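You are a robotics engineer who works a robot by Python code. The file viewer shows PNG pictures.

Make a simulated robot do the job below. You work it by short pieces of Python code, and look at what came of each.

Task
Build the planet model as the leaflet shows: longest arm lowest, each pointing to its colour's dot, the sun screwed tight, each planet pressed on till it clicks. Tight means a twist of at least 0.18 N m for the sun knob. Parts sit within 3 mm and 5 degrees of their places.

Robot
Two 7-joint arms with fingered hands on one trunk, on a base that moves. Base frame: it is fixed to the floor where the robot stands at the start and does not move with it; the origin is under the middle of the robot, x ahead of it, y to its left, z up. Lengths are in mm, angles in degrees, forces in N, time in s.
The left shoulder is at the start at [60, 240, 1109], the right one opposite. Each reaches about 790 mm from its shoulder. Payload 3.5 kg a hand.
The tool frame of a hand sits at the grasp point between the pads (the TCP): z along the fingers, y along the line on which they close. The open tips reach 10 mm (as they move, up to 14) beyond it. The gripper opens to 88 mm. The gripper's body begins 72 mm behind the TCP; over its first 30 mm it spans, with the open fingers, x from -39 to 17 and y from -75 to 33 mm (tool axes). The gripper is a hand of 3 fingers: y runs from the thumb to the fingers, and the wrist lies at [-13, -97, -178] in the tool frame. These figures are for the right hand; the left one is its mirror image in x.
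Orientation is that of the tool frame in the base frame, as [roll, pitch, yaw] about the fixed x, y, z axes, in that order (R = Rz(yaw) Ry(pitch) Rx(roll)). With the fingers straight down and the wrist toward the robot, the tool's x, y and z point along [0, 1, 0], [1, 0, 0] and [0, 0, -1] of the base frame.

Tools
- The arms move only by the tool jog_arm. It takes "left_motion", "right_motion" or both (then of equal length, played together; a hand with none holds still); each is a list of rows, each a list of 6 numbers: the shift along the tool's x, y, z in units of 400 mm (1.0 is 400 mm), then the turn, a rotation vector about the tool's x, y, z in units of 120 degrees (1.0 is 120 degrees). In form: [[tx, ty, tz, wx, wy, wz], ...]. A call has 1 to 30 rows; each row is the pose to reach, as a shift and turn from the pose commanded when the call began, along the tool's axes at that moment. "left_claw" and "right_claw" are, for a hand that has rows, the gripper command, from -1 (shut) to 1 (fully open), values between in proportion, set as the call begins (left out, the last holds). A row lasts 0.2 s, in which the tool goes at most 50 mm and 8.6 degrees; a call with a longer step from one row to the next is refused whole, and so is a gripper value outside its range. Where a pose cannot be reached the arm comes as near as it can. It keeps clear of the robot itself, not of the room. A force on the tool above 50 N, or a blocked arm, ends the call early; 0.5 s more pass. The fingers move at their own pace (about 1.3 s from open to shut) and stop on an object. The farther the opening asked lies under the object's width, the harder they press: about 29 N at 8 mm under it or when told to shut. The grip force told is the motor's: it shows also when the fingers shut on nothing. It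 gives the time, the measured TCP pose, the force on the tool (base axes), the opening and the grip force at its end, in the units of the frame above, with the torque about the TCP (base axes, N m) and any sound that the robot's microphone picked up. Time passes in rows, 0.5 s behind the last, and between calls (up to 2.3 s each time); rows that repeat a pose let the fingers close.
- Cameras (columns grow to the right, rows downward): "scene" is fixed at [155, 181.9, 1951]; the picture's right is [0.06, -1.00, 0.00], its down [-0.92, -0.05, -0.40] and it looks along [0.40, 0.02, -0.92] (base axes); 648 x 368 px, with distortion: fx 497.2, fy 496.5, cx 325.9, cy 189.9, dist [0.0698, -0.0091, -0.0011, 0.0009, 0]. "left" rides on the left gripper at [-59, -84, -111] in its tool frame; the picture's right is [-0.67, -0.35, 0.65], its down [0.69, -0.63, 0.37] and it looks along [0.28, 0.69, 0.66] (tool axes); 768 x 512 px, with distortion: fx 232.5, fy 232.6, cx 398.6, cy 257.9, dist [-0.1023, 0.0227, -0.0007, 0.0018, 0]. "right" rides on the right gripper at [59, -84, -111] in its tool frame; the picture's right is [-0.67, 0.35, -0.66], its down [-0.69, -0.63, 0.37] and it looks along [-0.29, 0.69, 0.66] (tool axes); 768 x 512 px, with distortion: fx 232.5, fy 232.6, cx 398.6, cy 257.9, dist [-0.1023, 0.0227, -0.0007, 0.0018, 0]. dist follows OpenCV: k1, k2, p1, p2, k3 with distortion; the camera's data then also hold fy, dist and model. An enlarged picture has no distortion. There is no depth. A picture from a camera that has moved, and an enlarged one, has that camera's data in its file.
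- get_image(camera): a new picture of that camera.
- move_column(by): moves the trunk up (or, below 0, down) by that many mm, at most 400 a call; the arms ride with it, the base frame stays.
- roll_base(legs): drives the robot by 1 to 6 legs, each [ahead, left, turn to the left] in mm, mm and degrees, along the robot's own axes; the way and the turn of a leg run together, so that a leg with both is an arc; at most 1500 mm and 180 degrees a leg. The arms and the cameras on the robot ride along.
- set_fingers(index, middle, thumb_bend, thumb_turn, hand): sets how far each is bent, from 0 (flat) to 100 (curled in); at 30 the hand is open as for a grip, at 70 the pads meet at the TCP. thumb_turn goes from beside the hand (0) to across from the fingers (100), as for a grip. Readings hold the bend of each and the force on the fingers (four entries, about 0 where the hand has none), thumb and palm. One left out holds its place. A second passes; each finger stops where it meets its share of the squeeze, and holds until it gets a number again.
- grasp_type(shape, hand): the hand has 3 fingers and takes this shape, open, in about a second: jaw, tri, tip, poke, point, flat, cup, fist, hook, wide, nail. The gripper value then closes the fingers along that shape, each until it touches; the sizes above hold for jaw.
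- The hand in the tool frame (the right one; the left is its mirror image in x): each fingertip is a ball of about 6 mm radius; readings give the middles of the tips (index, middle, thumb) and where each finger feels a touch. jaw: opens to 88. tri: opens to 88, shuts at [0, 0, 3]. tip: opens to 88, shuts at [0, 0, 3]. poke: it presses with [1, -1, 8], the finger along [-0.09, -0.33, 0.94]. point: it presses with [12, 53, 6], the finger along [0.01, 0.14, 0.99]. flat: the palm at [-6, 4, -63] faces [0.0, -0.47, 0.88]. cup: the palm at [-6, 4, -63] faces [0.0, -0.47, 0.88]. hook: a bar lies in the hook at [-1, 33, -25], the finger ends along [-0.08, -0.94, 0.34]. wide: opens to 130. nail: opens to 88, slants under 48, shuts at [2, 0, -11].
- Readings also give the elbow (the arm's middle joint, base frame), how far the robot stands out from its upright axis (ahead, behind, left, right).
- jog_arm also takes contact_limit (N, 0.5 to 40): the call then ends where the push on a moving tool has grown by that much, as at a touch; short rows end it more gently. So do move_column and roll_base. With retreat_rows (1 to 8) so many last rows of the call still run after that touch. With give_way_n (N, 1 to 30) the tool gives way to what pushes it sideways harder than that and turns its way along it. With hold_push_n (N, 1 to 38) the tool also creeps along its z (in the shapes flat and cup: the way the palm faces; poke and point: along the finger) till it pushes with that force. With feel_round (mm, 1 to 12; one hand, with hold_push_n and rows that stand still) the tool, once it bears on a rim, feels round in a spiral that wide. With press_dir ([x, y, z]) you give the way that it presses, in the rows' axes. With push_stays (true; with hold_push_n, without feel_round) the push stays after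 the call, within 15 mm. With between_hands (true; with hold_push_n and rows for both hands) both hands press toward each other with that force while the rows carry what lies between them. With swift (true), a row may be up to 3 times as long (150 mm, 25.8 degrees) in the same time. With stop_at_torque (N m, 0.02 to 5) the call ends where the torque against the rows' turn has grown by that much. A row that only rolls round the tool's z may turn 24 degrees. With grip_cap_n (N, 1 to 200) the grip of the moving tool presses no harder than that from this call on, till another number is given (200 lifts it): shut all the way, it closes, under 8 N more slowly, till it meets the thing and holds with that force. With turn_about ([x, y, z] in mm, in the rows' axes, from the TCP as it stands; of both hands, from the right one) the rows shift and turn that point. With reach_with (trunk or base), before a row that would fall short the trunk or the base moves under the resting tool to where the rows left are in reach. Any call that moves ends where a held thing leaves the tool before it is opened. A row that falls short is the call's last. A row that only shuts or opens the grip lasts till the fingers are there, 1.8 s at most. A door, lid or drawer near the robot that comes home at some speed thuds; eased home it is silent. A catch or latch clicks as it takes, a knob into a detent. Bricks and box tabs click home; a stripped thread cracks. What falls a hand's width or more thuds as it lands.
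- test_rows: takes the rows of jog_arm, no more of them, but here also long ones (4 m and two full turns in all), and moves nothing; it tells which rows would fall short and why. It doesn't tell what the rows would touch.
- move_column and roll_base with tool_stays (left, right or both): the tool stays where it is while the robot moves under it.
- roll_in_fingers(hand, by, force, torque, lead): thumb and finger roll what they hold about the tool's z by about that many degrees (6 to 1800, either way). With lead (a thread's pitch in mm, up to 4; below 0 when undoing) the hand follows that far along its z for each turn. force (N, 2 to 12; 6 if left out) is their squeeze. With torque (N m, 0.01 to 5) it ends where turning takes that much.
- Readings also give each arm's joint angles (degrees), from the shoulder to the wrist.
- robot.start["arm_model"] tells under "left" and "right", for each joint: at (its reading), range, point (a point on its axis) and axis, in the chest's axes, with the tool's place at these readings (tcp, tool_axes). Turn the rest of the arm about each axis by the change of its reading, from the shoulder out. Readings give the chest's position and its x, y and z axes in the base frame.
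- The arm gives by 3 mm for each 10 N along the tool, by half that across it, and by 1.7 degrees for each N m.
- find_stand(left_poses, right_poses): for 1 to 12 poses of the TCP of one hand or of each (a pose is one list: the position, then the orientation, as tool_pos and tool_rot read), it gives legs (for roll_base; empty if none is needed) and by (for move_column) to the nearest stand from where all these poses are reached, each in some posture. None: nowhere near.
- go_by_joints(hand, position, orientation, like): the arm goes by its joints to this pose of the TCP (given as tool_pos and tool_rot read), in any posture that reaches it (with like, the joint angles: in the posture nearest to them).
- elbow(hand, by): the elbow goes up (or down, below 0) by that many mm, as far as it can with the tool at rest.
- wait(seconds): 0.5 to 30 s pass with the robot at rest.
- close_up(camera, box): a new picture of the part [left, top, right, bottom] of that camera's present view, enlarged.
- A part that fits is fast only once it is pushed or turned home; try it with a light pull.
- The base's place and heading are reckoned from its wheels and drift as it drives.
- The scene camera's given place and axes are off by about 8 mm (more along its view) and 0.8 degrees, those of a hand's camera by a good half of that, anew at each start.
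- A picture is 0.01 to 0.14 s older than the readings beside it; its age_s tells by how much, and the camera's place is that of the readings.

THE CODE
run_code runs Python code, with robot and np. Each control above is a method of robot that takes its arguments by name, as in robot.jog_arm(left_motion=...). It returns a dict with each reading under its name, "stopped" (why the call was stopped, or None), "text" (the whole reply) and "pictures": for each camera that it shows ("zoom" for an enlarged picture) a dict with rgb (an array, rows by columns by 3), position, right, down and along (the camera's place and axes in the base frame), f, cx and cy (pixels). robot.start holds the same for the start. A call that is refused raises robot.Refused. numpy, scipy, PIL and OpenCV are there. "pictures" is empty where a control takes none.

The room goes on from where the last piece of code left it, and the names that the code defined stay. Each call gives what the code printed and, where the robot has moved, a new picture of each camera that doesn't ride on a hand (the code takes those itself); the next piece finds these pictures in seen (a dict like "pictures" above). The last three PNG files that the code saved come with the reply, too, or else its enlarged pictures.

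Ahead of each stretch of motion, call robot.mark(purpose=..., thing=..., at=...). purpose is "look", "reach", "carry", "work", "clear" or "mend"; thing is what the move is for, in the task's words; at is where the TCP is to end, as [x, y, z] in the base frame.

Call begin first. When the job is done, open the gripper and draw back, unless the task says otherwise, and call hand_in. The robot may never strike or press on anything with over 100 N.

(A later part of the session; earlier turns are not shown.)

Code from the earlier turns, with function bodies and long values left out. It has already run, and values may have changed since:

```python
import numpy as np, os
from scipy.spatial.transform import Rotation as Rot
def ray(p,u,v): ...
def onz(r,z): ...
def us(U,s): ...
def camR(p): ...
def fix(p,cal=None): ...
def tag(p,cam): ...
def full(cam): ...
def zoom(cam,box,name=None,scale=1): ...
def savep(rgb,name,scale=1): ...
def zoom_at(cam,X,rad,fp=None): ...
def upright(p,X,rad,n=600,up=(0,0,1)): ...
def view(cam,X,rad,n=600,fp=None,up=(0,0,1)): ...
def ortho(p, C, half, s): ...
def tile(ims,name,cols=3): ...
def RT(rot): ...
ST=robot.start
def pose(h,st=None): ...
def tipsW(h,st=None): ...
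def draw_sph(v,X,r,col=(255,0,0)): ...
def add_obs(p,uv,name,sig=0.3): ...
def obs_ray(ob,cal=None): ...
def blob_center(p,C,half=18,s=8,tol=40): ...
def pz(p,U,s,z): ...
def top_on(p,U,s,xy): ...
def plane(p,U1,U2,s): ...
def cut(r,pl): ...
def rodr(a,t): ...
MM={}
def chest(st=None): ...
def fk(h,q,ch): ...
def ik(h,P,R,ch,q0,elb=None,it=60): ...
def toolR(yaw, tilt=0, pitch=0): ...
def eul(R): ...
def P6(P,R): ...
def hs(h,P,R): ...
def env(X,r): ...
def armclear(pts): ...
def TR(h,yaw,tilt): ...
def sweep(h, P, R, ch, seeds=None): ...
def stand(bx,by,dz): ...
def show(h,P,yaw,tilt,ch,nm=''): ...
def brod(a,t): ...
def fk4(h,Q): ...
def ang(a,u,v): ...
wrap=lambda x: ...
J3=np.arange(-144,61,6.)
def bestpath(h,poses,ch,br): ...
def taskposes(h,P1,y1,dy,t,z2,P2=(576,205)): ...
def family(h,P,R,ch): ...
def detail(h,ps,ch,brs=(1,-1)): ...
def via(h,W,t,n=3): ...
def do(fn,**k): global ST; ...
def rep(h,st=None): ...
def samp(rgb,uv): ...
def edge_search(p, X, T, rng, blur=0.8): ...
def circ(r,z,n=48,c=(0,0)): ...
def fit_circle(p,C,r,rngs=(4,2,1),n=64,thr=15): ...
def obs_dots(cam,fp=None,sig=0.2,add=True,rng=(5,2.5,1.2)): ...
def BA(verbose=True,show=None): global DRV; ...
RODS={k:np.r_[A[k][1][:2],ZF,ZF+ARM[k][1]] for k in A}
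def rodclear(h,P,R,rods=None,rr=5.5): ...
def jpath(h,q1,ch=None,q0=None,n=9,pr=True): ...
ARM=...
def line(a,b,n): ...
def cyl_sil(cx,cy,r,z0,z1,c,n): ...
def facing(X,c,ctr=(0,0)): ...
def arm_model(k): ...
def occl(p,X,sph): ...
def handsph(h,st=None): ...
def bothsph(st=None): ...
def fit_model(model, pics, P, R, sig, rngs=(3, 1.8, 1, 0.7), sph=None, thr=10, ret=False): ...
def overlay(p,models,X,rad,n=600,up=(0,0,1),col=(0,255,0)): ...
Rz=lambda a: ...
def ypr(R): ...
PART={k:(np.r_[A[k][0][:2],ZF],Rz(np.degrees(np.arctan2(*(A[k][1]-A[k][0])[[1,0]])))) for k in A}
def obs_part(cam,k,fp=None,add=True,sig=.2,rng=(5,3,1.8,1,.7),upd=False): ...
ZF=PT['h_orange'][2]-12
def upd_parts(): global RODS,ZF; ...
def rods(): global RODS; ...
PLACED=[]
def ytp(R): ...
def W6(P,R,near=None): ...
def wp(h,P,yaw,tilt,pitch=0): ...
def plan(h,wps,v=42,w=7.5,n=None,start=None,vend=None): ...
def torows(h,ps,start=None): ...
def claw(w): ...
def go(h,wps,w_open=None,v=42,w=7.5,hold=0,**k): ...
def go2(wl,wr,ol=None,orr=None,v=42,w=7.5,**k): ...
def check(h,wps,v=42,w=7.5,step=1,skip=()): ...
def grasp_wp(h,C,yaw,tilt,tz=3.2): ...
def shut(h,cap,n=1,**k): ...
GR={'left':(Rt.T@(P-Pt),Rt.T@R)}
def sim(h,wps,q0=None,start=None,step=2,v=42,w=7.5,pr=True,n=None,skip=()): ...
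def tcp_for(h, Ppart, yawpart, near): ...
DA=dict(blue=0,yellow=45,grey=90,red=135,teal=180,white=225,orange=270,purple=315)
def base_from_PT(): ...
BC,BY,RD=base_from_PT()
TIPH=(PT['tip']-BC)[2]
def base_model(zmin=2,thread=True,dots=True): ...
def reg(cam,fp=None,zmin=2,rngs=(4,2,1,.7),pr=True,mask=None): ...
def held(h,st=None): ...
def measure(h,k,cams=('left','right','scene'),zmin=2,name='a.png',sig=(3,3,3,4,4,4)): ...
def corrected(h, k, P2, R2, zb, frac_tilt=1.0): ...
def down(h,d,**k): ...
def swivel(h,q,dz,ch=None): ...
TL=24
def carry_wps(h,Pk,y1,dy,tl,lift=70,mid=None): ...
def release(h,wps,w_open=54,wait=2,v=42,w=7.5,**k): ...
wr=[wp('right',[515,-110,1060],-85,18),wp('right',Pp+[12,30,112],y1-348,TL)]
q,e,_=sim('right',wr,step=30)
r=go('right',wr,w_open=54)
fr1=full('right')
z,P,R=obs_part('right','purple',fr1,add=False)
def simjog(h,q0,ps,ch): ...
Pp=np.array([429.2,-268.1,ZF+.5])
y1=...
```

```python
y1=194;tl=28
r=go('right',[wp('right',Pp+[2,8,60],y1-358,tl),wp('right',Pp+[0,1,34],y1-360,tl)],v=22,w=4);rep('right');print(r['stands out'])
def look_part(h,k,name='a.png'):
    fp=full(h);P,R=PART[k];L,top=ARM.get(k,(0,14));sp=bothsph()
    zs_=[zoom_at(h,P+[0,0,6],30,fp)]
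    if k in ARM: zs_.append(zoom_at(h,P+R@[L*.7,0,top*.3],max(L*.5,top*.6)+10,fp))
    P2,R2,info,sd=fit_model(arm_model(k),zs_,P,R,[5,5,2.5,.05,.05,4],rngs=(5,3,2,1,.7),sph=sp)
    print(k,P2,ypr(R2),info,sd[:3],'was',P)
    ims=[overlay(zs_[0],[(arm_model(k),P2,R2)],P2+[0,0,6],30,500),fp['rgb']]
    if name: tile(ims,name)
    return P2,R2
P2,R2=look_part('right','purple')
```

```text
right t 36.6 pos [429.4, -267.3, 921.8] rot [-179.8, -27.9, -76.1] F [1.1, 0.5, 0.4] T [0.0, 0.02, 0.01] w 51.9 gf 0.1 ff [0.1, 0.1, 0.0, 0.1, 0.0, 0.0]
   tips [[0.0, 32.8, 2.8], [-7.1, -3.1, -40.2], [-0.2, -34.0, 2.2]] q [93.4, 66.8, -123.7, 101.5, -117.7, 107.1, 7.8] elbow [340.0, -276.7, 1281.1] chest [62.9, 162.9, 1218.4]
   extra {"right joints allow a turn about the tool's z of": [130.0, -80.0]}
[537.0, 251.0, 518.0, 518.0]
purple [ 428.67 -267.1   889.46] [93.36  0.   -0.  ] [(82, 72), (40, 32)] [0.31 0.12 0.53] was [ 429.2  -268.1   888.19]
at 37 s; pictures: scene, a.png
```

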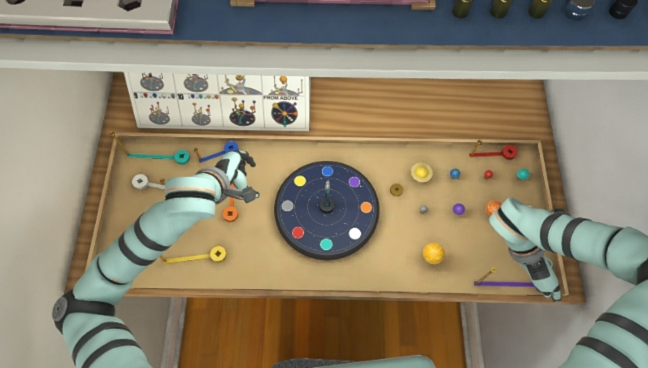

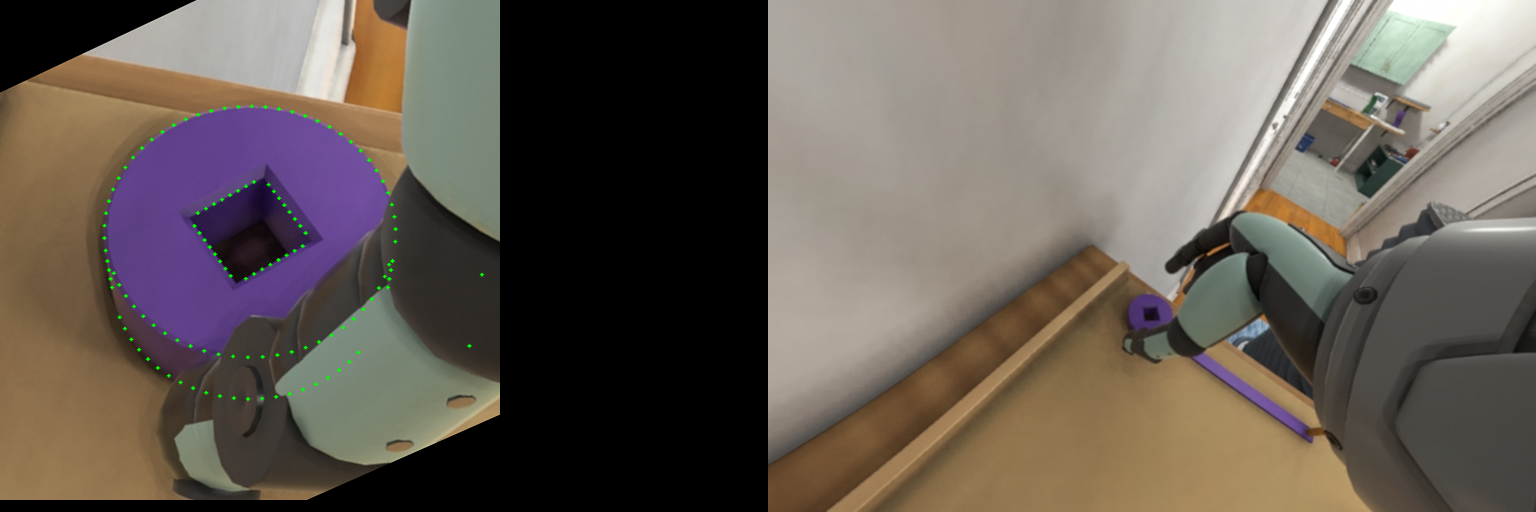

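```python
def pick(h,k,P2,R2,yaw,tl,cap=28,hz=7.9):
    g=grasp_wp(h,P2+[0,0,hz],yaw,tl)
    r=go(h,[g],v=12,w=3,contact_limit=4)
    if r['stopped']: rep(h);return r
    r=shut(h,cap);rep(h);PART[k]=(P2,R2);return r
def inhand(h,k,name='a.png',sig=(3,3,2,.3,.3,4),P=None,R=None):
    fp=full(h)
    if P is None: P,R=held(h)
    L,top=ARM.get(k,(0,14));sp=bothsph();zs_=[zoom_at(h,P+[0,0,6],30,fp)]
    if k in ARM: zs_.append(zoom_at(h,P+R@[L*.7,0,top*.3],max(L*.5,top*.6)+10,fp))
    P2,R2,info,sd=fit_model(arm_model(k),zs_,P,R,list(sig),rngs=(4,3,2,1,.7),sph=sp)
    Pt,Rt=pose(h);GR[h]=(Rt.T@(P2-Pt),Rt.T@R2)
    print(k,'held',P2,ypr(R2),info,'mid in tool',Rt.T@(P2+R2@[0,0,8]-Pt),'sd',sd)
    if name: tile([overlay(zs_[0],[(arm_model(k),P2,R2)],P2+[0,0,6],30,500)]+[overlay(z,[(arm_model(k),P2,R2)],P2+R2@[L*.7,0,top*.3],max(L*.5,top*.6)+10,500) for z in zs_[1:]],name)
    return P2,R2
r=pick('right','purple',P2,R2,y1-360,tl)
P3,R3=inhand('right','purple',P=P2,R=R2)
```

```text
right t 39.9 pos [427.5, -264.3, 899.4] rot [-179.7, -27.8, -76.1] F [1.0, 0.2, 0.4] T [-0.03, -0.01, -0.04] w 25.5 gf 28.3 ff [24.2, 0.0, 0.0, 0.0, 24.3, 0.1]
   tips [[0.0, 18.9, 1.6], [-7.6, -3.4, -45.3], [0.3, -21.4, 2.3]] q [90.1, 65.0, -122.9, 99.7, -117.8, 104.9, 9.6] elbow [345.2, -272.1, 1263.6] chest [63.0, 162.9, 1218.4]
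   extra {'left_mean force': [-0.15, -0.06, -0.11], 'right_mean force': [-0.02, 0.01, -0.02], 'right_touch': [[1.2, 16.3, 3.2], None, [1.0, -18.2, 2.4]], "right joints allow a turn about the tool's z of": [130.0, -90.0]}
purple held [ 429.86 -268.69  889.1 ] [93.35 -0.06 -0.01] [(83, 70), (44, 40)] mid in tool [ 3.2  -1.2   4.29] sd [0.31 0.13 0.44 0.28 0.28 0.29]
at 40 s; pictures: scene, a.png
```

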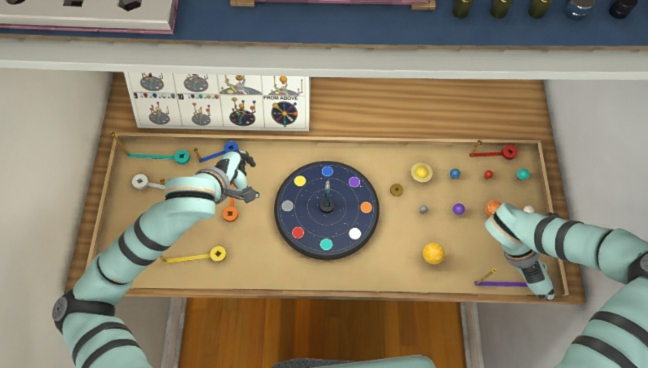

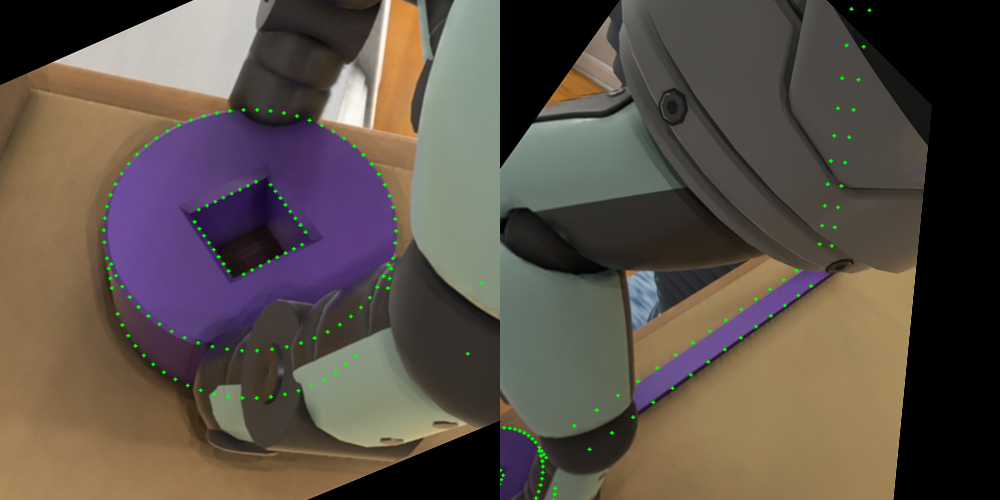

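```python
Pt,Rt=pose('right');a0=W6(Pt,Rt,194)
robot.mark(purpose='carry',thing='purple arm',at=[573,204,936])
r=go('right',[a0+[1,3,12,0,0,0],a0+[10,24,40,-2,0,0]],v=16,w=3);rep('right');print(r['stands out'])
P,R=held('right');fs=full('scene');sp=bothsph();fp=full('right')
zz=[zoom_at('right',P+[0,0,6],30,fp),zoom_at('right',P+R@[80,0,0],70,fp),zoom_at('scene',P+R@[120,0,60],85,fs)]
P4,R4,info,sd=fit_model(arm_model('purple'),zz,P,R,[3,3,3,6,6,4],rngs=(8,5,3,2,1,.7),sph=sp);print(P,P4,ypr(R),ypr(R4),info,sd)
tile([overlay(z,[(arm_model('purple'),P4,R4)],c,rd,550) for z,c,rd in zip(zz,(P4+[0,0,6],P+R@[80,0,0],P+R@[120,0,60]),(30,70,85))],'a.png')
```

```text
right t 41.3 pos [437.8, -240.5, 939.6] rot [179.9, -27.8, -77.6] F [-0.4, -0.5, 0.1] T [0.02, 0.01, 0.02] w 24.5 gf 28.3 ff [25.1, 0.0, 0.0, 0.0, 25.0, 0.1]
   tips [[0.0, 18.9, 1.6], [-7.2, -1.9, -49.1], [0.3, -21.4, 2.3]] q [95.9, 64.5, -122.2, 101.0, -115.0, 111.0, 7.8] elbow [346.6, -263.1, 1290.8] chest [62.9, 162.9, 1218.4]
   extra {'right_touch': [[0.6, 15.8, 3.0], None, [0.2, -18.4, 1.9]], "right joints allow a turn about the tool's z of": [140.0, -90.0]}
[537.0, 251.0, 518.0, 506.0]
[ 439.97 -244.97  929.29] [ 438.6  -245.34  928.6 ] [91.66  0.28  0.07] [91.82 -0.96  3.94] [(86, 73), (83, 69), (74, 43)] [0.21 0.08 0.28 0.17 0.24 0.14]
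at 41 s; pictures: scene, a.png
```

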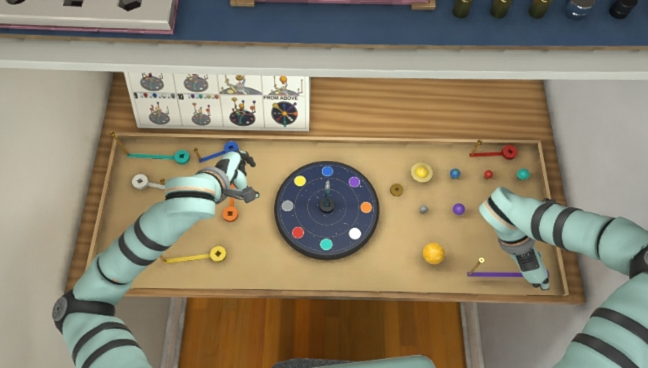

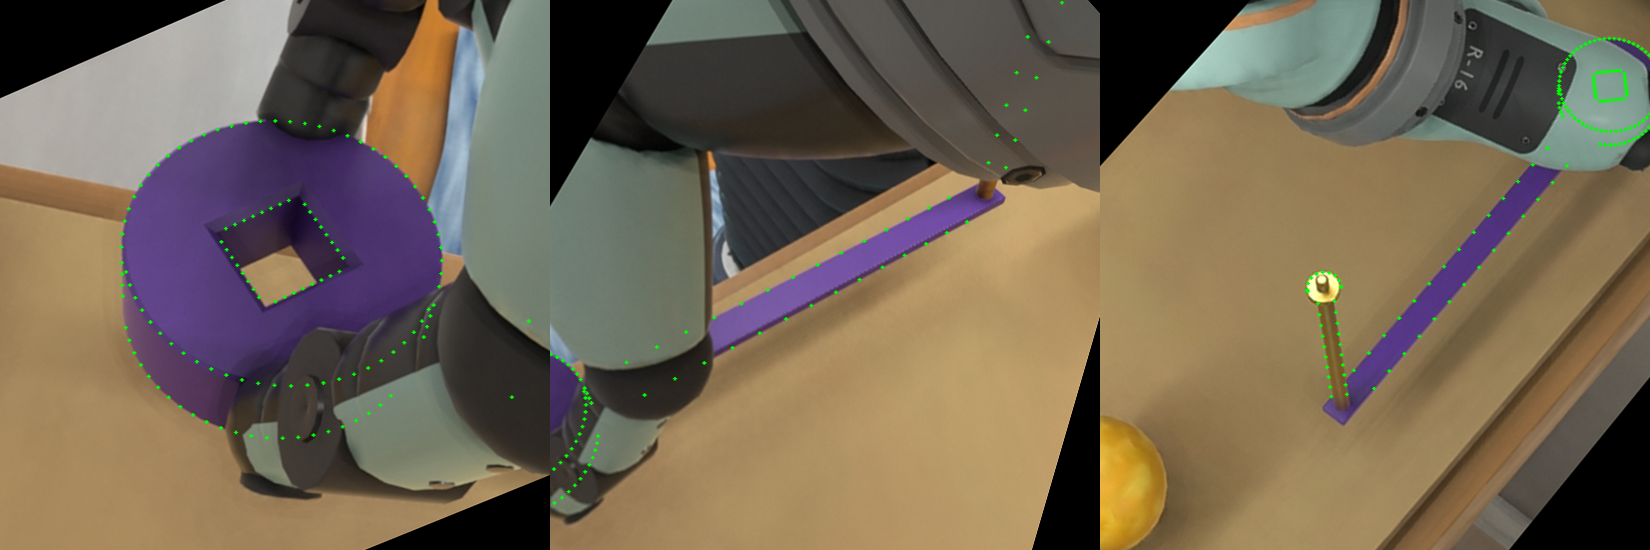

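```python
Pt,Rt=pose('right');GR['right']=(Rt.T@(P4-Pt),Rt.T@R4)
wa=[wp('right',[490,-170,995],178,27),wp('right',[535,-60,1040],135,26)]
q,e,w_=sim('right',wa,step=4,skip=('purple',))
wb=[wp('right',[570,170,1066],66,25),wp('right',[573,204,1062],59,25)]
q,e,w_=sim('right',wb,q,e,step=4,skip=('purple',))
```

```text
[ 445. -231.  947.] -169 [  97.   63. -121.   99. -113.  113.    7.] [ 356. -257. 1288.] 26 26
   [ 513. -125. 1018.] 164 [ 101.   47. -115.   70.  -98.  133.    7.] [ 398. -181. 1293.] 85 31
   [ 535.  -63. 1040.] 137 [  97.   42. -106.   55.  -87.  136.   27.] [ 408. -163. 1272.] 79 28
   [ 535.  -60. 1040.] 135 [  97.   43. -105.   55.  -86.  135.   30.] [ 408. -164. 1270.] 79 29
10 rows; arm,joint,hand,J6 [ 26.  26. 109. 113.] {}
   [ 536.  -55. 1043.] 133 [  96.   43. -104.   55.  -85.  134.   33.] [ 408. -165. 1270.] 78 30
   [ 552.   28. 1062.] 103 [ 92.  44. -88.  59. -70. 110.  79.] [ 405. -176. 1256.] 76 54
   [ 567.  140. 1066.] 73 [ 90.  42. -80.  72. -65.  73. 130.] [ 409. -168. 1248.] 81 42
   [ 573.  204. 1062.] 59 [ 93.  38. -84.  76. -67.  55. 157.] [ 415. -143. 1256.] 81 15
12 rows; arm,joint,hand,J6 [ 75.  15. 115.  55.] {}
at 41 s; pictures: none, as the robot has not moved
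```

```python
r=go('right',wa);rep('right')
def air(h,k,name='a.png',cams=('scene',),sig=(3,3,3,8,8,4),rngs=(10,7,5,3,2,1,.7)):
    P,R=held(h);sp=bothsph();fp=full(h);L,top=ARM[k]
    cs=[(P+[0,0,6],30),(P+R@[L*.7,0,top*.3],max(L*.5,top*.6)+15)];zz=[zoom_at(h,c,rd,fp) for c,rd in cs]
    for cam in cams: cs.append((P+R@[L*.7,0,top*.4],max(L*.55,top*.65)+15));zz.append(zoom_at(cam,*cs[-1]))
    P4,R4,_,_=fit_model(arm_model(k),zz[:1],P,R,list(sig),rngs=(4,3,2,1,.7),sph=sp)
    P4,R4,info,sd=fit_model(arm_model(k),zz,P4,R4,list(sig),rngs=rngs[2:],sph=sp)
    print(k,'pred',P,ypr(R),'meas',P4,ypr(R4),'droop',np.degrees(-R4[2,0]).round(2),info,sd)
    tile([overlay(z,[(arm_model(k),P4,R4)],c,rd,500) for z,(c,rd) in zip(zz,cs)],name)
    Pt,Rt=pose(h);GR[h]=(Rt.T@(P4-Pt),Rt.T@R4);return P4,R4
P4,R4=air('right','purple')
```

```text
right t 44.3 pos [535.7, -60.6, 1041.6] rot [-179.8, -25.9, -135.3] F [0.3, -0.4, 0.9] T [-0.02, 0.04, -0.03] w 24.1 gf 27.7 ff [24.7, 0.0, 0.0, 0.0, 24.6, 0.0]
   tips [[-0.2, 18.4, 3.9], [-6.2, -1.0, -49.8], [2.3, -21.5, 1.9]] q [96.8, 43.9, -104.7, 57.2, -85.7, 133.6, 30.8] elbow [402.0, -169.6, 1273.2] chest [63.3, 164.1, 1219.5]
   extra {'right_touch': [[1.0, 16.0, 2.7], None, [3.2, -18.7, 2.8]], "right joints allow a turn about the tool's z of": [90.0, -40.0]}
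purple pred [ 532.35  -63.65 1030.45] [34.26  1.28  1.78] meas [ 531.82  -67.65 1030.8 ] [30.82  5.36  5.8 ] droop 7.59 [(88, 74), (60, 60), (83, 38)] [0.17 0.16 0.31 0.23 0.33 0.1 ]
at 44 s; pictures: scene, a.png
```

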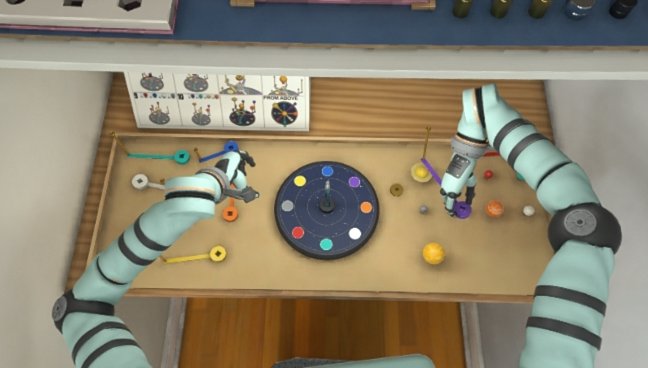

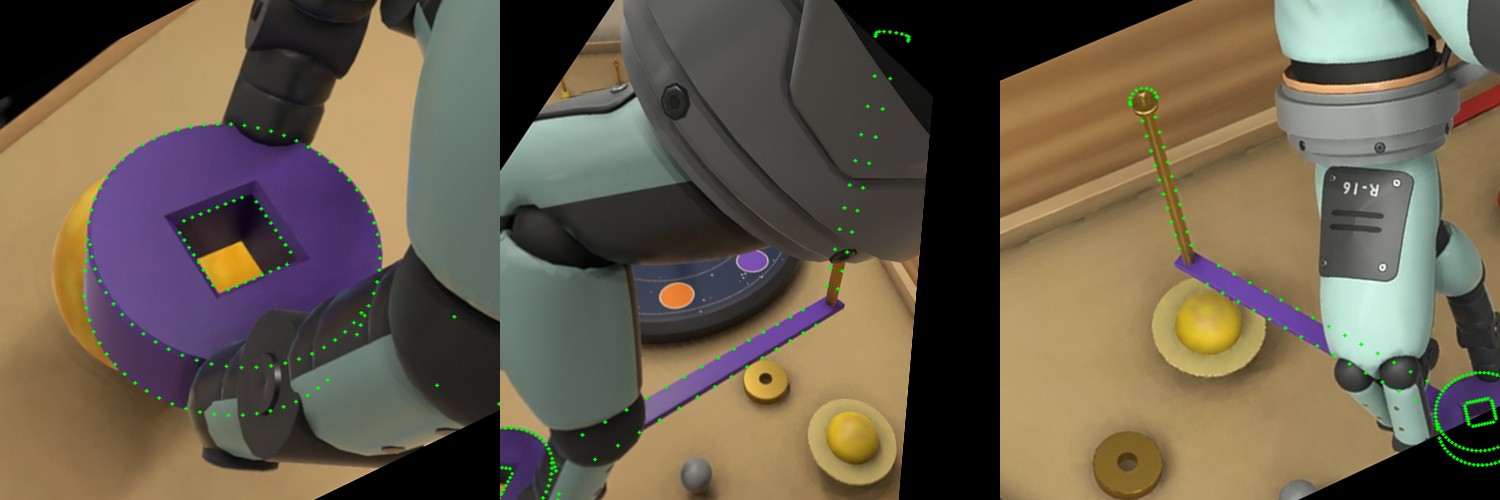

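```python
def pinch_info(h,P,R):
    Pt,Rt=pose(h);T=tipsW(h);a=R.T@(T[0]-P);b=R.T@(T[2]-P)
    d=(a-b)[:2];d/=np.linalg.norm(d);off=a[0]*d[1]-a[1]*d[0]
    print('tips in part frame',a,b,'offset of pinch line',round(off,2),'mid in tool',Rt.T@(P+R@[0,0,8]-Pt))
pinch_info('right',P4,R4)
print(ST['right_bend'])
Pt,Rt=pose('right')
v=view('right',Pt,40,700);v2=view('scene',Pt,50,700,up=(1,0,0));v3=view('left',Pt,50,700)
for t in tipsW('right'):
    for x in(v,v2,v3): draw_sph(x,t,6)
tile([v,v2,v3],'a.png')
```

```text
tips in part frame [ 0.07 21.25  8.06] [  7.89 -17.93  10.62] offset of pinch line 4.23 mid in tool [ 4.69 -2.22  5.49]
[59.0, 100.0, 55.0, 100.0]
at 44 s; pictures: none, as the robot has not moved
```

```python
def creep(h,deg,lat=0):
    # predicted in-hand pose after more droop (about the pinch axis) and sideways creep
    t,Rg=GR[h];c=np.array([0.6 if h=='right' else -0.3,0,2.6]);b=Rg[:,0];up=Rg[:,2]
    s=np.sign(np.cross(up,b)[1]);Rd=rodr([0,1,0],np.radians(deg)*s)
    m=t+8*up-c;l=m-up*(m@up);l[1]=0;l/=np.linalg.norm(l)+1e-9
    return c+Rd@(t+lat*l-c),Rd@Rg
def tcp_for(h,Ppart,yawpart,near,g=None):
    t,Rg=g or GR[h];Rt=Rz(yawpart)@Rg.T;return W6(np.array(Ppart)-Rt@t,Rt,near)
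gp=creep('right',6.5,1.3)
g=tcp_for('right',BC+[0,0,TIPH+7],BY-45,60,gp);print(g)
wb=[np.r_[g[:3]+[-3,-40,6],g[3]+9,g[4]+1,g[5]],g]
q,e,w_=sim('right',wb,step=3,skip=('purple',),v=46,w=8.3)
g2=tcp_for('right',BC+[0,0,95],BY-45,60,creep('right',10,2.))
g3=g2+[0,0,-80,0,9,0]
q,e,w_=sim('right',[g2,g3],q,e,step=3,skip=('purple',),v=20)
```

```text
[ 580.26  202.48 1061.31   61.31   11.48   -0.16]
   [ 538.  -54. 1045.] 132 [  96.   43. -103.   56.  -84.  133.   33.] [ 407. -166. 1272.] 76 31
   [ 557.   18. 1062.] 109 [ 92.  46. -88.  62. -72. 108.  73.] [ 402. -184. 1263.] 69 56
   [ 571.  106. 1067.] 85 [ 91.  46. -81.  75. -69.  77. 115.] [ 402. -184. 1259.] 68 57
   [ 580.  194. 1063.] 63 [ 96.  40. -86.  81. -78.  52. 159.] [ 413. -146. 1276.] 66 13
   [ 580.  202. 1061.] 61 [ 99.  39. -89.  81. -76.  49. 163.] [ 414. -138. 1284.] 66 9
11 rows; arm,joint,hand,J6 [65.  9. 99. 49.] {}
   [ 580.  202. 1055.] 61 [100.  38. -93.  82. -73.  45. 163.] [ 413. -134. 1292.] 65 9
   [581. 202. 995.] 61 [ 105.   34. -110.   81.  -55.   28.  159.] [ 416. -107. 1300.] 82 13
   [581. 202. 942.] 61 [  94.   30. -105.   72.  -48.   33.  145.] [ 423. -107. 1241.] 124 27
   [581. 202. 938.] 61 [  93.   30. -105.   71.  -48.   34.  144.] [ 423. -107. 1234.] 127 28
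8 rows; arm,joint,hand,J6 [ 65.   7. 110.  28.] {}
at 44 s; pictures: none, as the robot has not moved
```

```python
r=go('right',wb,v=46,w=8.3);rep('right')
GR['right']=gp
def measure(h,k,cams=None,zmin=2,name='a.png',sig=(3,3,3,6,6,5)):
    cams=cams or (h,'scene');P,R=held(h);pics=[];L,top=ARM.get(k,(0,14));sp=bothsph();cs=[]
    for cam in cams:
        adj,fp,zb_,_=reg(cam,zmin=zmin,mask=(np.array([P+[0,0,6]]),np.array([20.])))
        cs.append((P+[0,0,3],32));pics.append(adj(zoom_at(cam,*cs[-1],fp)))
        if k in ARM: cs.append((P+R@[L*.7,0,top*.4],max(L*.5,top*.65)+12));pics.append(adj(zoom_at(cam,*cs[-1],fp)))
    P2,R2,info,sd=fit_model(arm_model(k),pics[:1],P,R,list(sig),rngs=(5,3,2,1,.7),sph=sp)
    P2,R2,info,sd=fit_model(arm_model(k),pics,P2,R2,list(sig),rngs=(4,2.5,1.5,1,.7),sph=sp)
    print(k,'offset from axis',(P2-BC)[:2],'bottom above base',round(P2[2]-BC[2],2),'yaw err',wrap(ypr(R2)[0]-BY-DA.get(k,0)).round(2),'tilt',ypr(R2)[1:],'droop',np.degrees(-R2[2,0]).round(2),info,'sd',sd)
    tile([overlay(p,[(arm_model(k),P2,R2)],c,rd,450) for p,(c,rd) in zip(pics,cs)],name,4)
    # in-hand pose from the hand's own raw view
    adj,fp,zb_,(Pb,Rb)=reg(h,zmin=zmin,pr=False,mask=(np.array([P+[0,0,6]]),np.array([20.])))
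    Rd=Rb@Rz(BY).T;Pr=Pb+Rd@(P2-BC);Rr=Rd@R2;Pt,Rt=pose(h);GR[h]=(Rt.T@(Pr-Pt),Rt.T@Rr);AX[h]=(Pb,ypr(Rb)[0])
    up=GR[h][1][:,2];m=GR[h][0]+8*up-[0,0,2.6];print('   pinch height',round(8-m@up,2),'lateral',round(np.hypot(*(m-up*(m@up))[[0,2]]),2),'mid',m+[0,0,2.6])
    return P2,R2
AX={}
P2,R2=measure('right','purple',zmin=16,name='m1.png')
```

```text
right t 47.0 pos [580.7, 204.3, 1059.8] rot [-179.8, -11.7, 151.2] F [0.1, -0.9, -1.3] T [-0.02, 0.01, -0.01] w 23.9 gf 28.4 ff [25.2, 0.0, 0.0, 0.0, 24.8, 0.1]
   tips [[-0.2, 18.4, 3.9], [-6.2, -1.0, -49.8], [-0.9, -21.1, 1.9]] q [96.8, 39.0, -86.0, 82.3, -80.1, 50.5, 164.6] elbow [413.7, -140.4, 1278.4] chest [63.2, 164.8, 1219.2]
   extra {'right_touch': [[-0.2, 16.6, 3.3], None, [-0.6, -18.4, 2.6]], "right joints allow a turn about the tool's z of": [0.0, -60.0]}
reg right d [ 0.64 -0.63  1.09] axis top d [ 0.64 -0.7   1.09] [ 0.05 -0.   -0.03] [(164, 155)] [0.11 0.11 0.38]
reg scene d [0.02 0.08 0.  ] axis top d [0.02 0.08 0.  ] [-0.01 -0.   -0.  ] [(156, 140)] [0.23 0.12 0.48]
purple offset from axis [ 4.28 -1.23] bottom above base 137.14 yaw err 4.52 tilt [-5.68  3.26] droop -6.49 [(86, 83), (56, 54), (109, 100), (91, 68)] sd [0.09 0.08 0.13 0.38 0.36 0.32]
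   pinch height 8.33 lateral 1.9 mid [ 1.7  -3.31  3.51]
at 47 s; pictures: scene, m1.png
```

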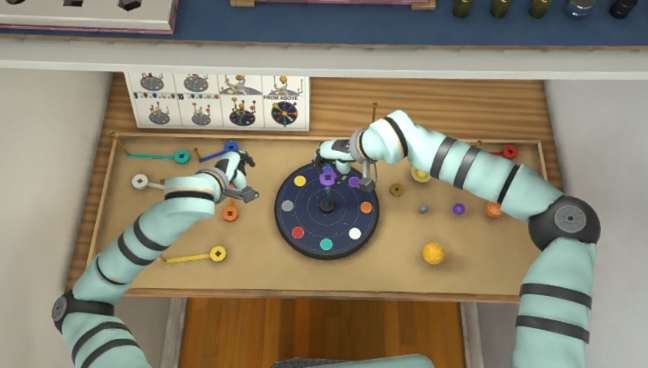

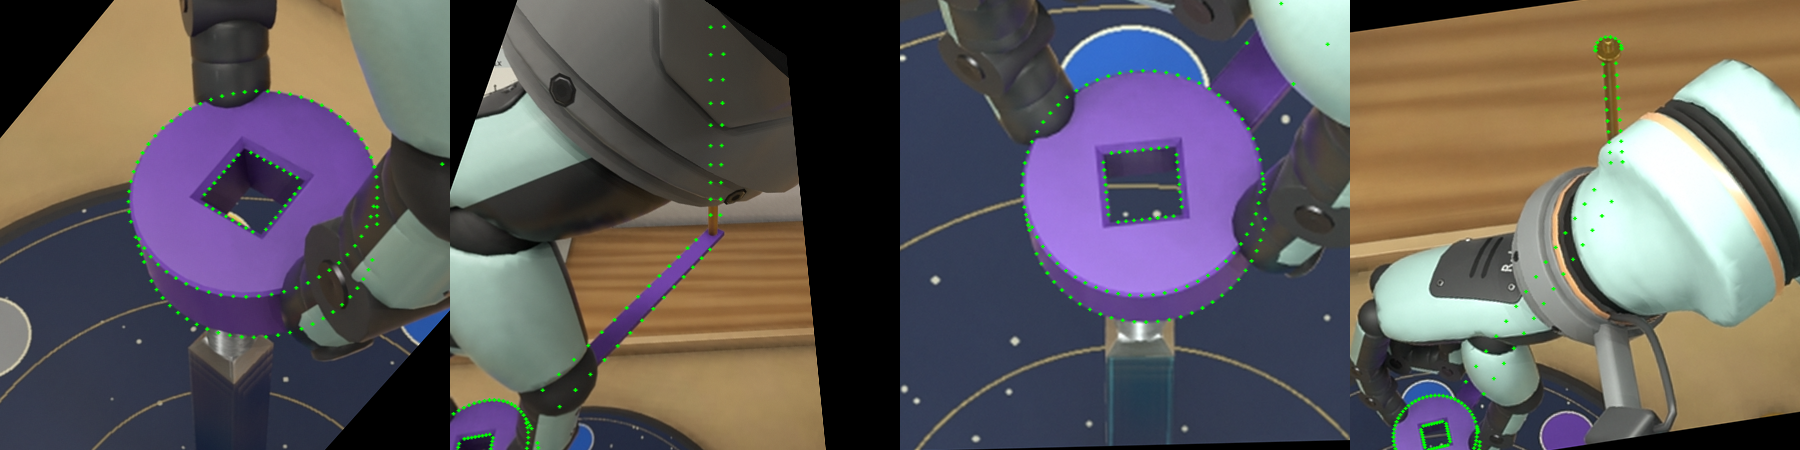

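```python
def on_axis(h,k,zb):
    Pb,by=AX[h];return tcp_for(h,Pb+[0,0,zb],by+DA.get(k,0),ytp(pose(h)[1])[0])
w1=on_axis('right','purple',135.5);w2=on_axis('right','purple',97);print(w1,w2)
sim('right',[w1,w2],v=8,w=3,step=4,skip=('purple',))
r=go('right',[w1,w1-[0,0,4,0,0,0],w2],v=8,w=3,contact_limit=6,give_way_n=2);rep('right')
P2,R2=measure('right','purple',zmin=16,name='m2.png')
```

```text
[ 577.63  204.65 1057.93   56.65   18.26    0.11] [ 577.63  204.65 1019.43   56.65   18.26    0.11]
   [ 580.  204. 1060.] 61 [ 98.  38. -88.  81. -76.  49. 163.] [ 414. -136. 1280.] 68 9
   [ 578.  205. 1048.] 57 [ 105.   38. -103.   80.  -51.   38.  158.] [ 411. -124. 1310.] 62 14
   [ 578.  205. 1021.] 57 [ 106.   35. -109.   79.  -41.   33.  152.] [ 414. -113. 1307.] 74 20
   [ 578.  205. 1019.] 57 [ 106.   35. -109.   79.  -41.   33.  152.] [ 414. -112. 1306.] 74 20
10 rows; arm,joint,hand,J6 [ 62.   9. 106.  33.] {}
right t 49.7 pos [577.2, 202.8, 1019.4] rot [179.8, -17.9, 146.7] F [0.2, -1.8, -0.7] T [0.03, -0.01, 0.0] w 23.6 gf 27.5 ff [25.1, 0.1, 0.0, 0.0, 25.9, 0.0]
   tips [[-0.2, 18.4, 3.9], [-6.2, -1.0, -49.8], [0.3, -20.6, 1.9]] q [90.8, 38.2, -85.7, 81.3, -78.6, 46.3, 167.8] elbow [415.9, -145.1, 1243.2] chest [63.1, 164.5, 1219.2]
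   extra {'right_touch': [[0.6, 14.8, 3.4], None, [1.4, -18.2, 1.9]], "right joints allow a turn about the tool's z of": [0.0, -60.0]}
reg right d [-0.5  -0.59  0.28] axis top d [-0.5  -0.68  0.28] [-0.03  0.   -0.04] [(152, 137)] [0.11 0.11 0.34]
reg scene d [-0.    0.07 -0.02] axis top d [-0.    0.06 -0.02] [-0.01  0.   -0.  ] [(154, 128)] [0.23 0.13 0.48]
purple offset from axis [-0.15 -0.01] bottom above base 96.59 yaw err -1.07 tilt [-1.3  -2.45] droop 0.75 [(86, 62), (67, 55), (110, 94), (72, 41)] sd [0.1  0.09 0.14 0.48 0.4  0.32]
   pinch height 9.42 lateral 3.58 mid [ 2.94 -2.67  5.15]
at 50 s; pictures: scene, m2.png
```

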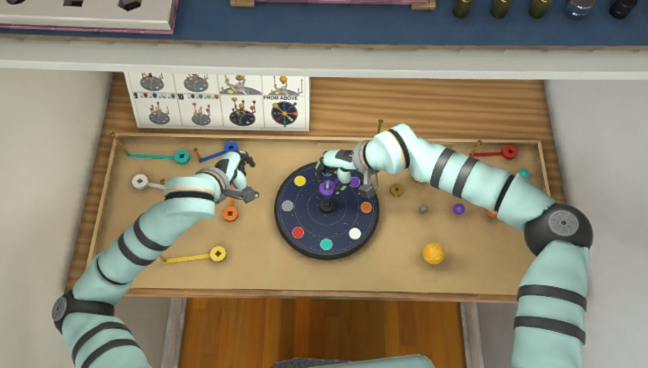

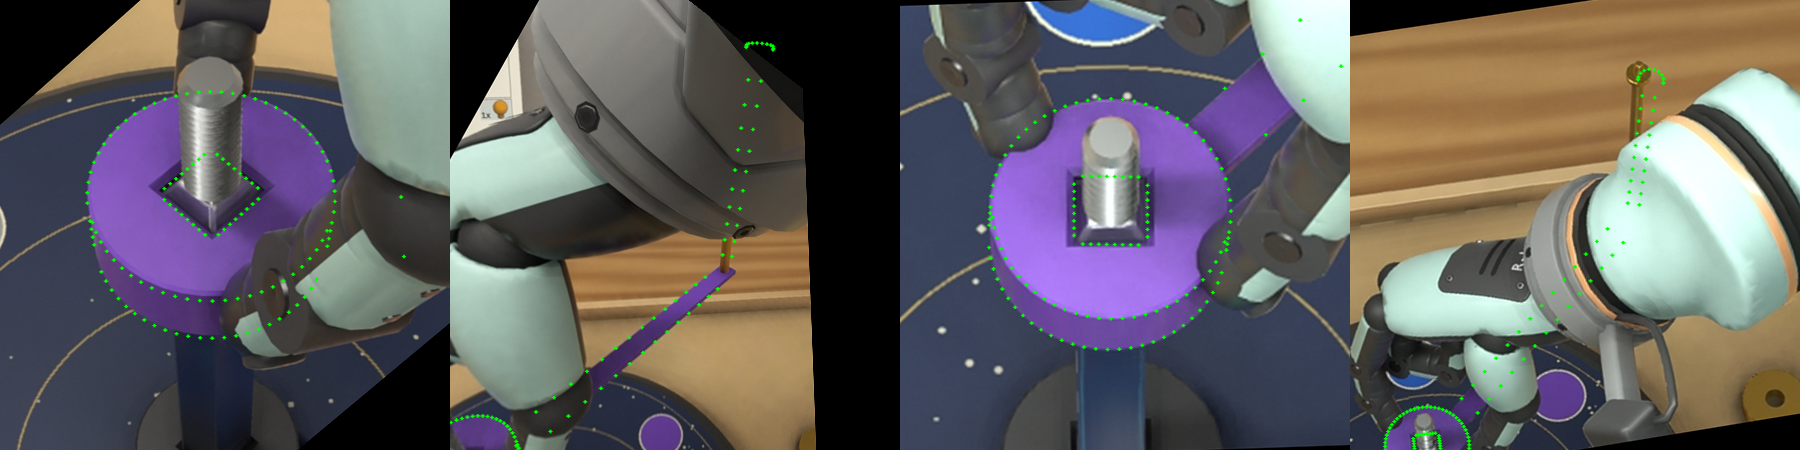

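```python
r=down('right',96.6-14+1.5,v=12,contact_limit=7,give_way_n=2);rep('right')
GR['right']=GR['right'];P2,R2=measure('right','purple',zmin=45,name='m3.png')
```

```text
right t 53.7 pos [577.6, 204.0, 937.6] rot [179.7, -17.9, 146.8] F [0.4, -1.9, 3.1] T [-0.04, 0.01, 0.0] w 23.6 gf 28.2 ff [25.3, 0.0, 0.0, 0.0, 26.8, 0.0]
   tips [[-0.2, 18.4, 3.9], [-6.2, -1.0, -49.8], [0.3, -20.6, 1.9]] q [82.7, 33.1, -87.6, 75.8, -79.7, 40.2, 164.3] elbow [414.6, -134.1, 1192.3] chest [61.6, 164.1, 1218.0]
   extra {'right_touch': [[1.0, 15.3, 2.5], None, [0.1, -18.6, 2.1]], "right joints allow a turn about the tool's z of": [0.0, -50.0]}
reg right d [0.64 0.67 1.52] axis top d [0.74 0.47 1.52] [-0.02  0.04 -0.09] [(164, 123)] [0.11 0.11 0.24]
reg scene d [0.04 0.1  0.02] axis top d [0.04 0.09 0.02] [ 0.01 -0.   -0.  ] [(169, 145)] [0.24 0.12 0.48]
purple offset from axis [-0.13  0.3 ] bottom above base 13.69 yaw err 0.21 tilt [-2.21 -3.11] droop 0.46 [(60, 46), (35, 30), (94, 77), (64, 32)] sd [0.11 0.11 0.16 0.58 0.44 0.35]
   pinch height 9.27 lateral 3.23 mid [ 2.64 -2.05  4.92]
at 54 s; pictures: scene, m3.png
```

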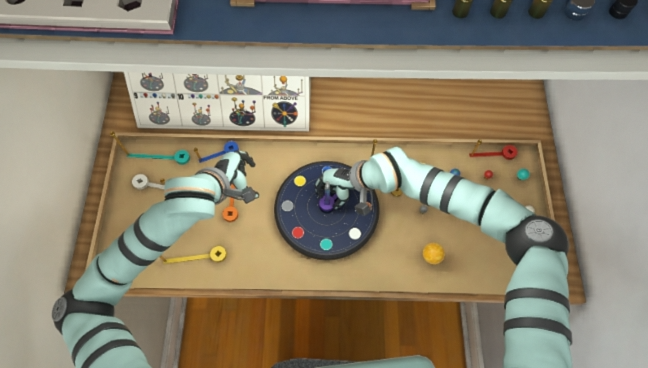

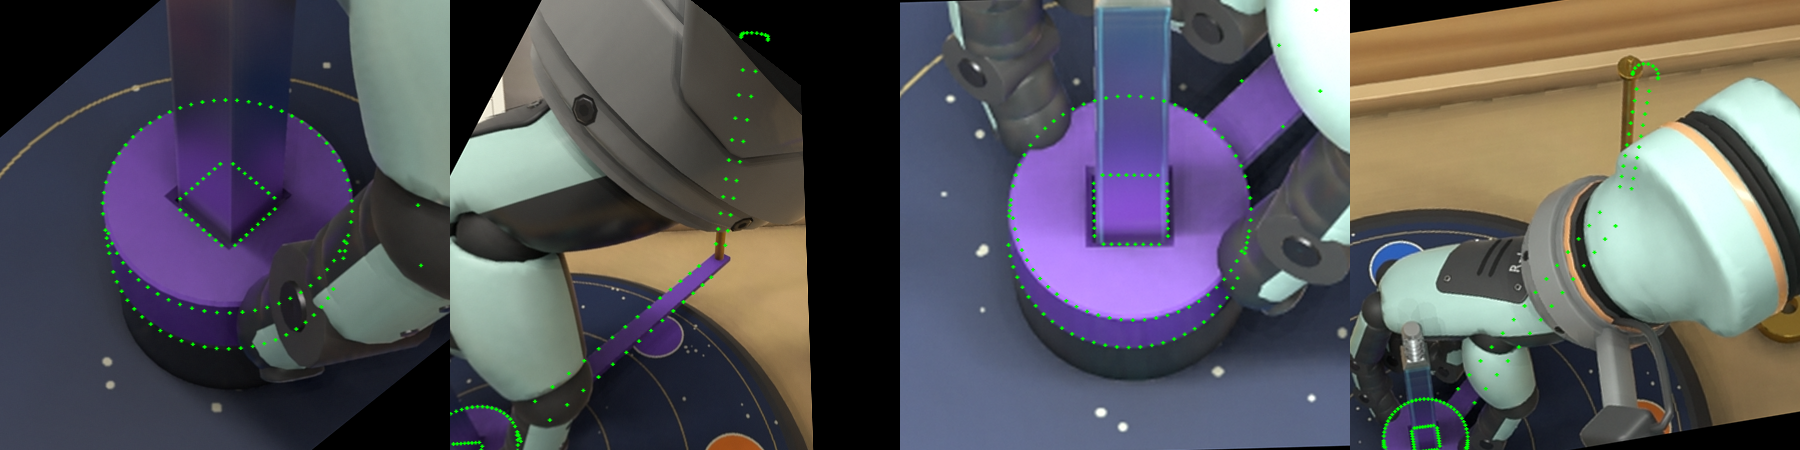

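```python
ZB=dict(black=0,purple=14,teal=26,yellow=38,orange=50,red=62,blue=74,white=86,grey=98)
def placed(k):
    if k not in PLACED: PLACED.append(k)
    PART[k]=(BC+[0,0,ZB[k]],Rz(BY+DA.get(k,0)));rods()
def rods():
    global RODS
    RODS={k:np.r_[(P+R@[ARM[k][0],0,ARM[k][1]])[:2],P[2],P[2]+ARM[k][1]] for k,(P,R) in PART.items() if k in ARM}
    RODS['post']=np.r_[BC,BC[2]+TIPH,5.]
placed('purple')
Pt,Rt=pose('right');a0=W6(Pt,Rt)
wr=[a0+[5,-3,25,0,1,0],a0+[8,-8,110,2,2,0],a0+[0,-50,175,4,2,0]]
q,e,_=sim('right',wr,step=3)
ch=chest();Pr=PART['red'][0]
Ph=Pr+[-40,20,150];Rh=TR('right',-50,20);f=family('right',Ph,Rh,ch)[-1]
for j in(-48,-24,0,12): i=list(J3).index(j);print(f['q'][i].round(),f['E'][i].round(),f['sc'][i].round())
q1=f['q'][list(J3).index(-12)]
jpath('right',q1,q0=q,n=9);
```

```text
[580. 202. 949.] 57 [ 85.  33. -89.  74. -75.  41. 161.] [ 415. -132. 1203.] 136 11
   [ 585.  194. 1057.] 59 [ 98.  39. -91.  76. -62.  50. 155.] [ 412. -140. 1277.] 71 17
   [ 578.  154. 1113.] 61 [102.  47. -90.  80. -60.  57. 150.] [ 396. -173. 1308.] 27 22
7 rows; arm,joint,hand,J6 [27. 11. 62. 41.] {'purple': (40, 2), 'post': (10, 5)}
[ 61.  62. -48.  81.  70. -85. 114.] [ 325. -291. 1180.] 2.0
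[ 51.  50. -24.  81.  61. -97. 107.] [ 327. -265. 1118.] 12.0
[  48.   33.    0.   81.   46. -107.   94.] [ 338. -205. 1063.] 37.0
[  49.   23.   12.   81.   35. -108.   84.] [ 346. -163. 1047.] 35.0
   [ 578.  154. 1113.] z [-0.29  0.17 -0.94] E [ 396. -173. 1308.] arm 42 hand [573. 333. 201.  62.] {}
   [ 608.  206. 1164.] z [-0.13  0.53 -0.84] E [ 400. -179. 1280.] arm 54 hand [534. 332. 241.  68.] {}
   [ 655.  214. 1225.] z [ 0.1   0.78 -0.62] E [ 400. -186. 1251.] arm 61 hand [535. 324. 295.  73.] {}
   [ 712.  176. 1269.] z [ 0.37  0.84 -0.41] E [ 397. -194. 1222.] arm 65 hand [586. 307. 309.  56.] {}
   [ 765.  101. 1278.] z [ 0.62  0.72 -0.31] E [ 391. -203. 1193.] arm 71 hand [660. 283. 303.  52.] {}
   [ 798.    9. 1246.] z [ 0.76  0.52 -0.38] E [ 381. -212. 1165.] arm 80 hand [714. 252. 295.  83.] {}
   [ 799.  -80. 1183.] z [ 0.75  0.34 -0.57] E [ 368. -221. 1138.] arm 77 hand [769. 203. 260. 103.] {}
   [ 766. -152. 1107.] z [ 0.56  0.23 -0.79] E [ 351. -230. 1112.] arm 68 hand [826. 136. 189. 118.] {}
   [ 706. -205. 1038.] z [ 0.26  0.22 -0.94] E [ 331. -240. 1088.] arm 60 hand [877.  85. 126. 136.] {}
at 54 s; pictures: none, as the robot has not moved
```

```python
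def jscore(h,q0,q1,n=13):
    ps=[fk(h,q0+(q1-q0)*s,ch) for s in np.linspace(0,1,n)];P=np.array([p[0] for p in ps]);d=P[-1]-P[0];L=np.linalg.norm(d)
    dev=np.linalg.norm(np.cross(P-P[0],d/L),axis=1).max();ln=np.linalg.norm(np.diff(P,axis=0),axis=1).sum()
    rc=min([99]+[v[0] for p in ps for v in rodclear(h,p[0],p[1]).values()])
    return dict(dev=round(dev),len=round(ln),arm=round(min(armclear(p[2]) for p in ps)-15),hand=round(min(env(*hs(h,p[0],p[1])).min() for p in ps)),rod=rc,xmax=round(P[:,0].max()),dq=round(np.abs(q1-q0).max()))
for P,y,t in(([590,110,1100],50,40),([600,90,1090],40,45),([620,80,1090],25,40),([600,100,1110],55,55),([610,60,1090],35,30)):
    wr=[a0+[5,-3,25,0,1,0],a0+[8,-10,115,0,3,0],wp('right',P,y,t)]
    q,e,w_=sim('right',wr,pr=False)
    print(P,y,t,q.round(),w_.round(),jscore('right',q,q1))
```

```text
[590, 110, 1100] 50 40 [ 92.  51. -86.  74. -47.  62. 147.] [ 61.  11. 102.  41.] {'dev': 223, 'len': 657, 'arm': 45, 'hand': 85, 'rod': 99, 'xmax': 807, 'dq': 165}
[600, 90, 1090] 40 45 [ 90.  56. -89.  78. -39.  53. 152.] [ 53.  11. 109.  41.] {'dev': 211, 'len': 610, 'arm': 45, 'hand': 85, 'rod': 99, 'xmax': 802, 'dq': 156}
[620, 80, 1090] 25 40 [ 109.   57. -117.   87.  -11.   29.  153.] [ 55.  11. 106.  29.] {'dev': 178, 'len': 569, 'arm': 45, 'hand': 85, 'rod': 42, 'xmax': 787, 'dq': 131}
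[600, 100, 1110] 55 55 [ 88.  43. -83.  53. -43.  87. 132.] [ 61.  11. 101.  41.] {'dev': 205, 'len': 611, 'arm': 45, 'hand': 85, 'rod': 99, 'xmax': 821, 'dq': 189}
[610, 60, 1090] 35 30 [ 107.   59. -111.   86.  -33.   38.  155.] [51. 11. 97. 38.] {'dev': 210, 'len': 627, 'arm': 45, 'hand': 85, 'rod': 99, 'xmax': 794, 'dq': 140}
at 54 s; pictures: none, as the robot has not moved
```

```python
wr=[a0+[5,-3,25,0,1,0],a0+[8,-10,118,0,3,0],wp('right',[610,75,1100],42,42)]
q,e,w_=sim('right',wr,step=30)
robot.mark(purpose='clear',thing='purple arm',at=[610,75,1100])
r=release('right',wr,w_open=52);rep('right')
ch=chest();q=np.array(ST['right_joint angles'])
for Ph,y,t in((Pr+[-40,20,150],-50,20),(Pr+[-30,50,200],-35,20),(Pr+[-20,60,230],-25,25)):
    f=family('right',Ph,TR('right',y,t),ch)[-1]
    for j in(-24,0): q1=f['q'][list(J3).index(j)];print(Ph,y,q1.round(),jscore('right',q,q1))
fs=full('scene');z,P,R=obs_part('scene','purple',fs,add=False)
P,R,info,sd=fit_model(arm_model('purple'),[z],*PART['purple'],[1,1,2,3,3,3],sph=bothsph());print(P-BC,ypr(R),info)
savep(overlay(z,[(arm_model('purple'),P,R)],P+R@[70,0,40],110,700,up=(1,0,0))['rgb'],'m4.png')
```

```text
[581. 202. 950.] 57 [ 85.  33. -89.  74. -75.  41. 161.] [ 415. -132. 1203.] 137 11
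   [ 610.   75. 1100.] 42 [ 91.  55. -87.  74. -44.  59. 149.] [ 378. -227. 1268.] 55 23
9 rows; arm,joint,hand,J6 [ 55.  11. 100.  41.] {'purple': (40, 2), 'post': (10, 5)}
right t 58.2 pos [610.0, 72.9, 1098.8] rot [-179.8, -42.1, 132.0] F [0.4, 0.0, 0.4] T [-0.01, -0.03, 0.02] w 50.4 gf 0.1 ff [0.1, 0.1, 0.0, 0.0, 0.0, 0.0]
   tips [[-0.6, 31.2, 2.4], [-7.0, -3.2, -39.7], [0.6, -33.0, 2.3]] q [82.6, 55.3, -73.4, 75.3, -58.3, 63.5, 155.5] elbow [378.3, -236.2, 1240.6] chest [62.5, 163.9, 1219.1]
   extra {"right joints allow a turn about the tool's z of": [10.0, -50.0]}
[ 706.34 -205.27 1037.69] -50 [ 51.  51. -24.  81.  61. -97. 107.] {'dev': 205, 'len': 587, 'arm': 18, 'hand': 85, 'rod': 99, 'xmax': 803, 'dq': 161}
[ 706.34 -205.27 1037.69] -50 [  47.   33.    0.   81.   46. -107.   94.] {'dev': 245, 'len': 682, 'arm': 45, 'hand': 64, 'rod': 99, 'xmax': 809, 'dq': 170}
[ 716.34 -175.27 1087.69] -35 [ 57.  52. -24.  79.  71. -94.  91.] {'dev': 208, 'len': 572, 'arm': 20, 'hand': 78, 'rod': 99, 'xmax': 806, 'dq': 158}
[ 716.34 -175.27 1087.69] -35 [  54.   35.    0.   79.   57. -107.   82.] {'dev': 251, 'len': 665, 'arm': 44, 'hand': 35, 'rod': 99, 'xmax': 812, 'dq': 171}
[ 726.34 -165.27 1117.69] -25 [ 61.  54. -24.  74.  80. -86.  77.] {'dev': 201, 'len': 567, 'arm': 16, 'hand': 61, 'rod': 99, 'xmax': 810, 'dq': 149}
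[ 726.34 -165.27 1117.69] -25 [  57.   38.    0.   74.   67. -102.   72.] {'dev': 244, 'len': 655, 'arm': 25, 'hand': 20, 'rod': 99, 'xmax': 816, 'dq': 165}
purple scene [573.04 203.92 924.53] -43.1 [(158, 101)] True
[ 0.    0.16 13.95] [-42.33   1.02  -1.84] [(173, 129)]
at 58 s; pictures: scene, m4.png
```

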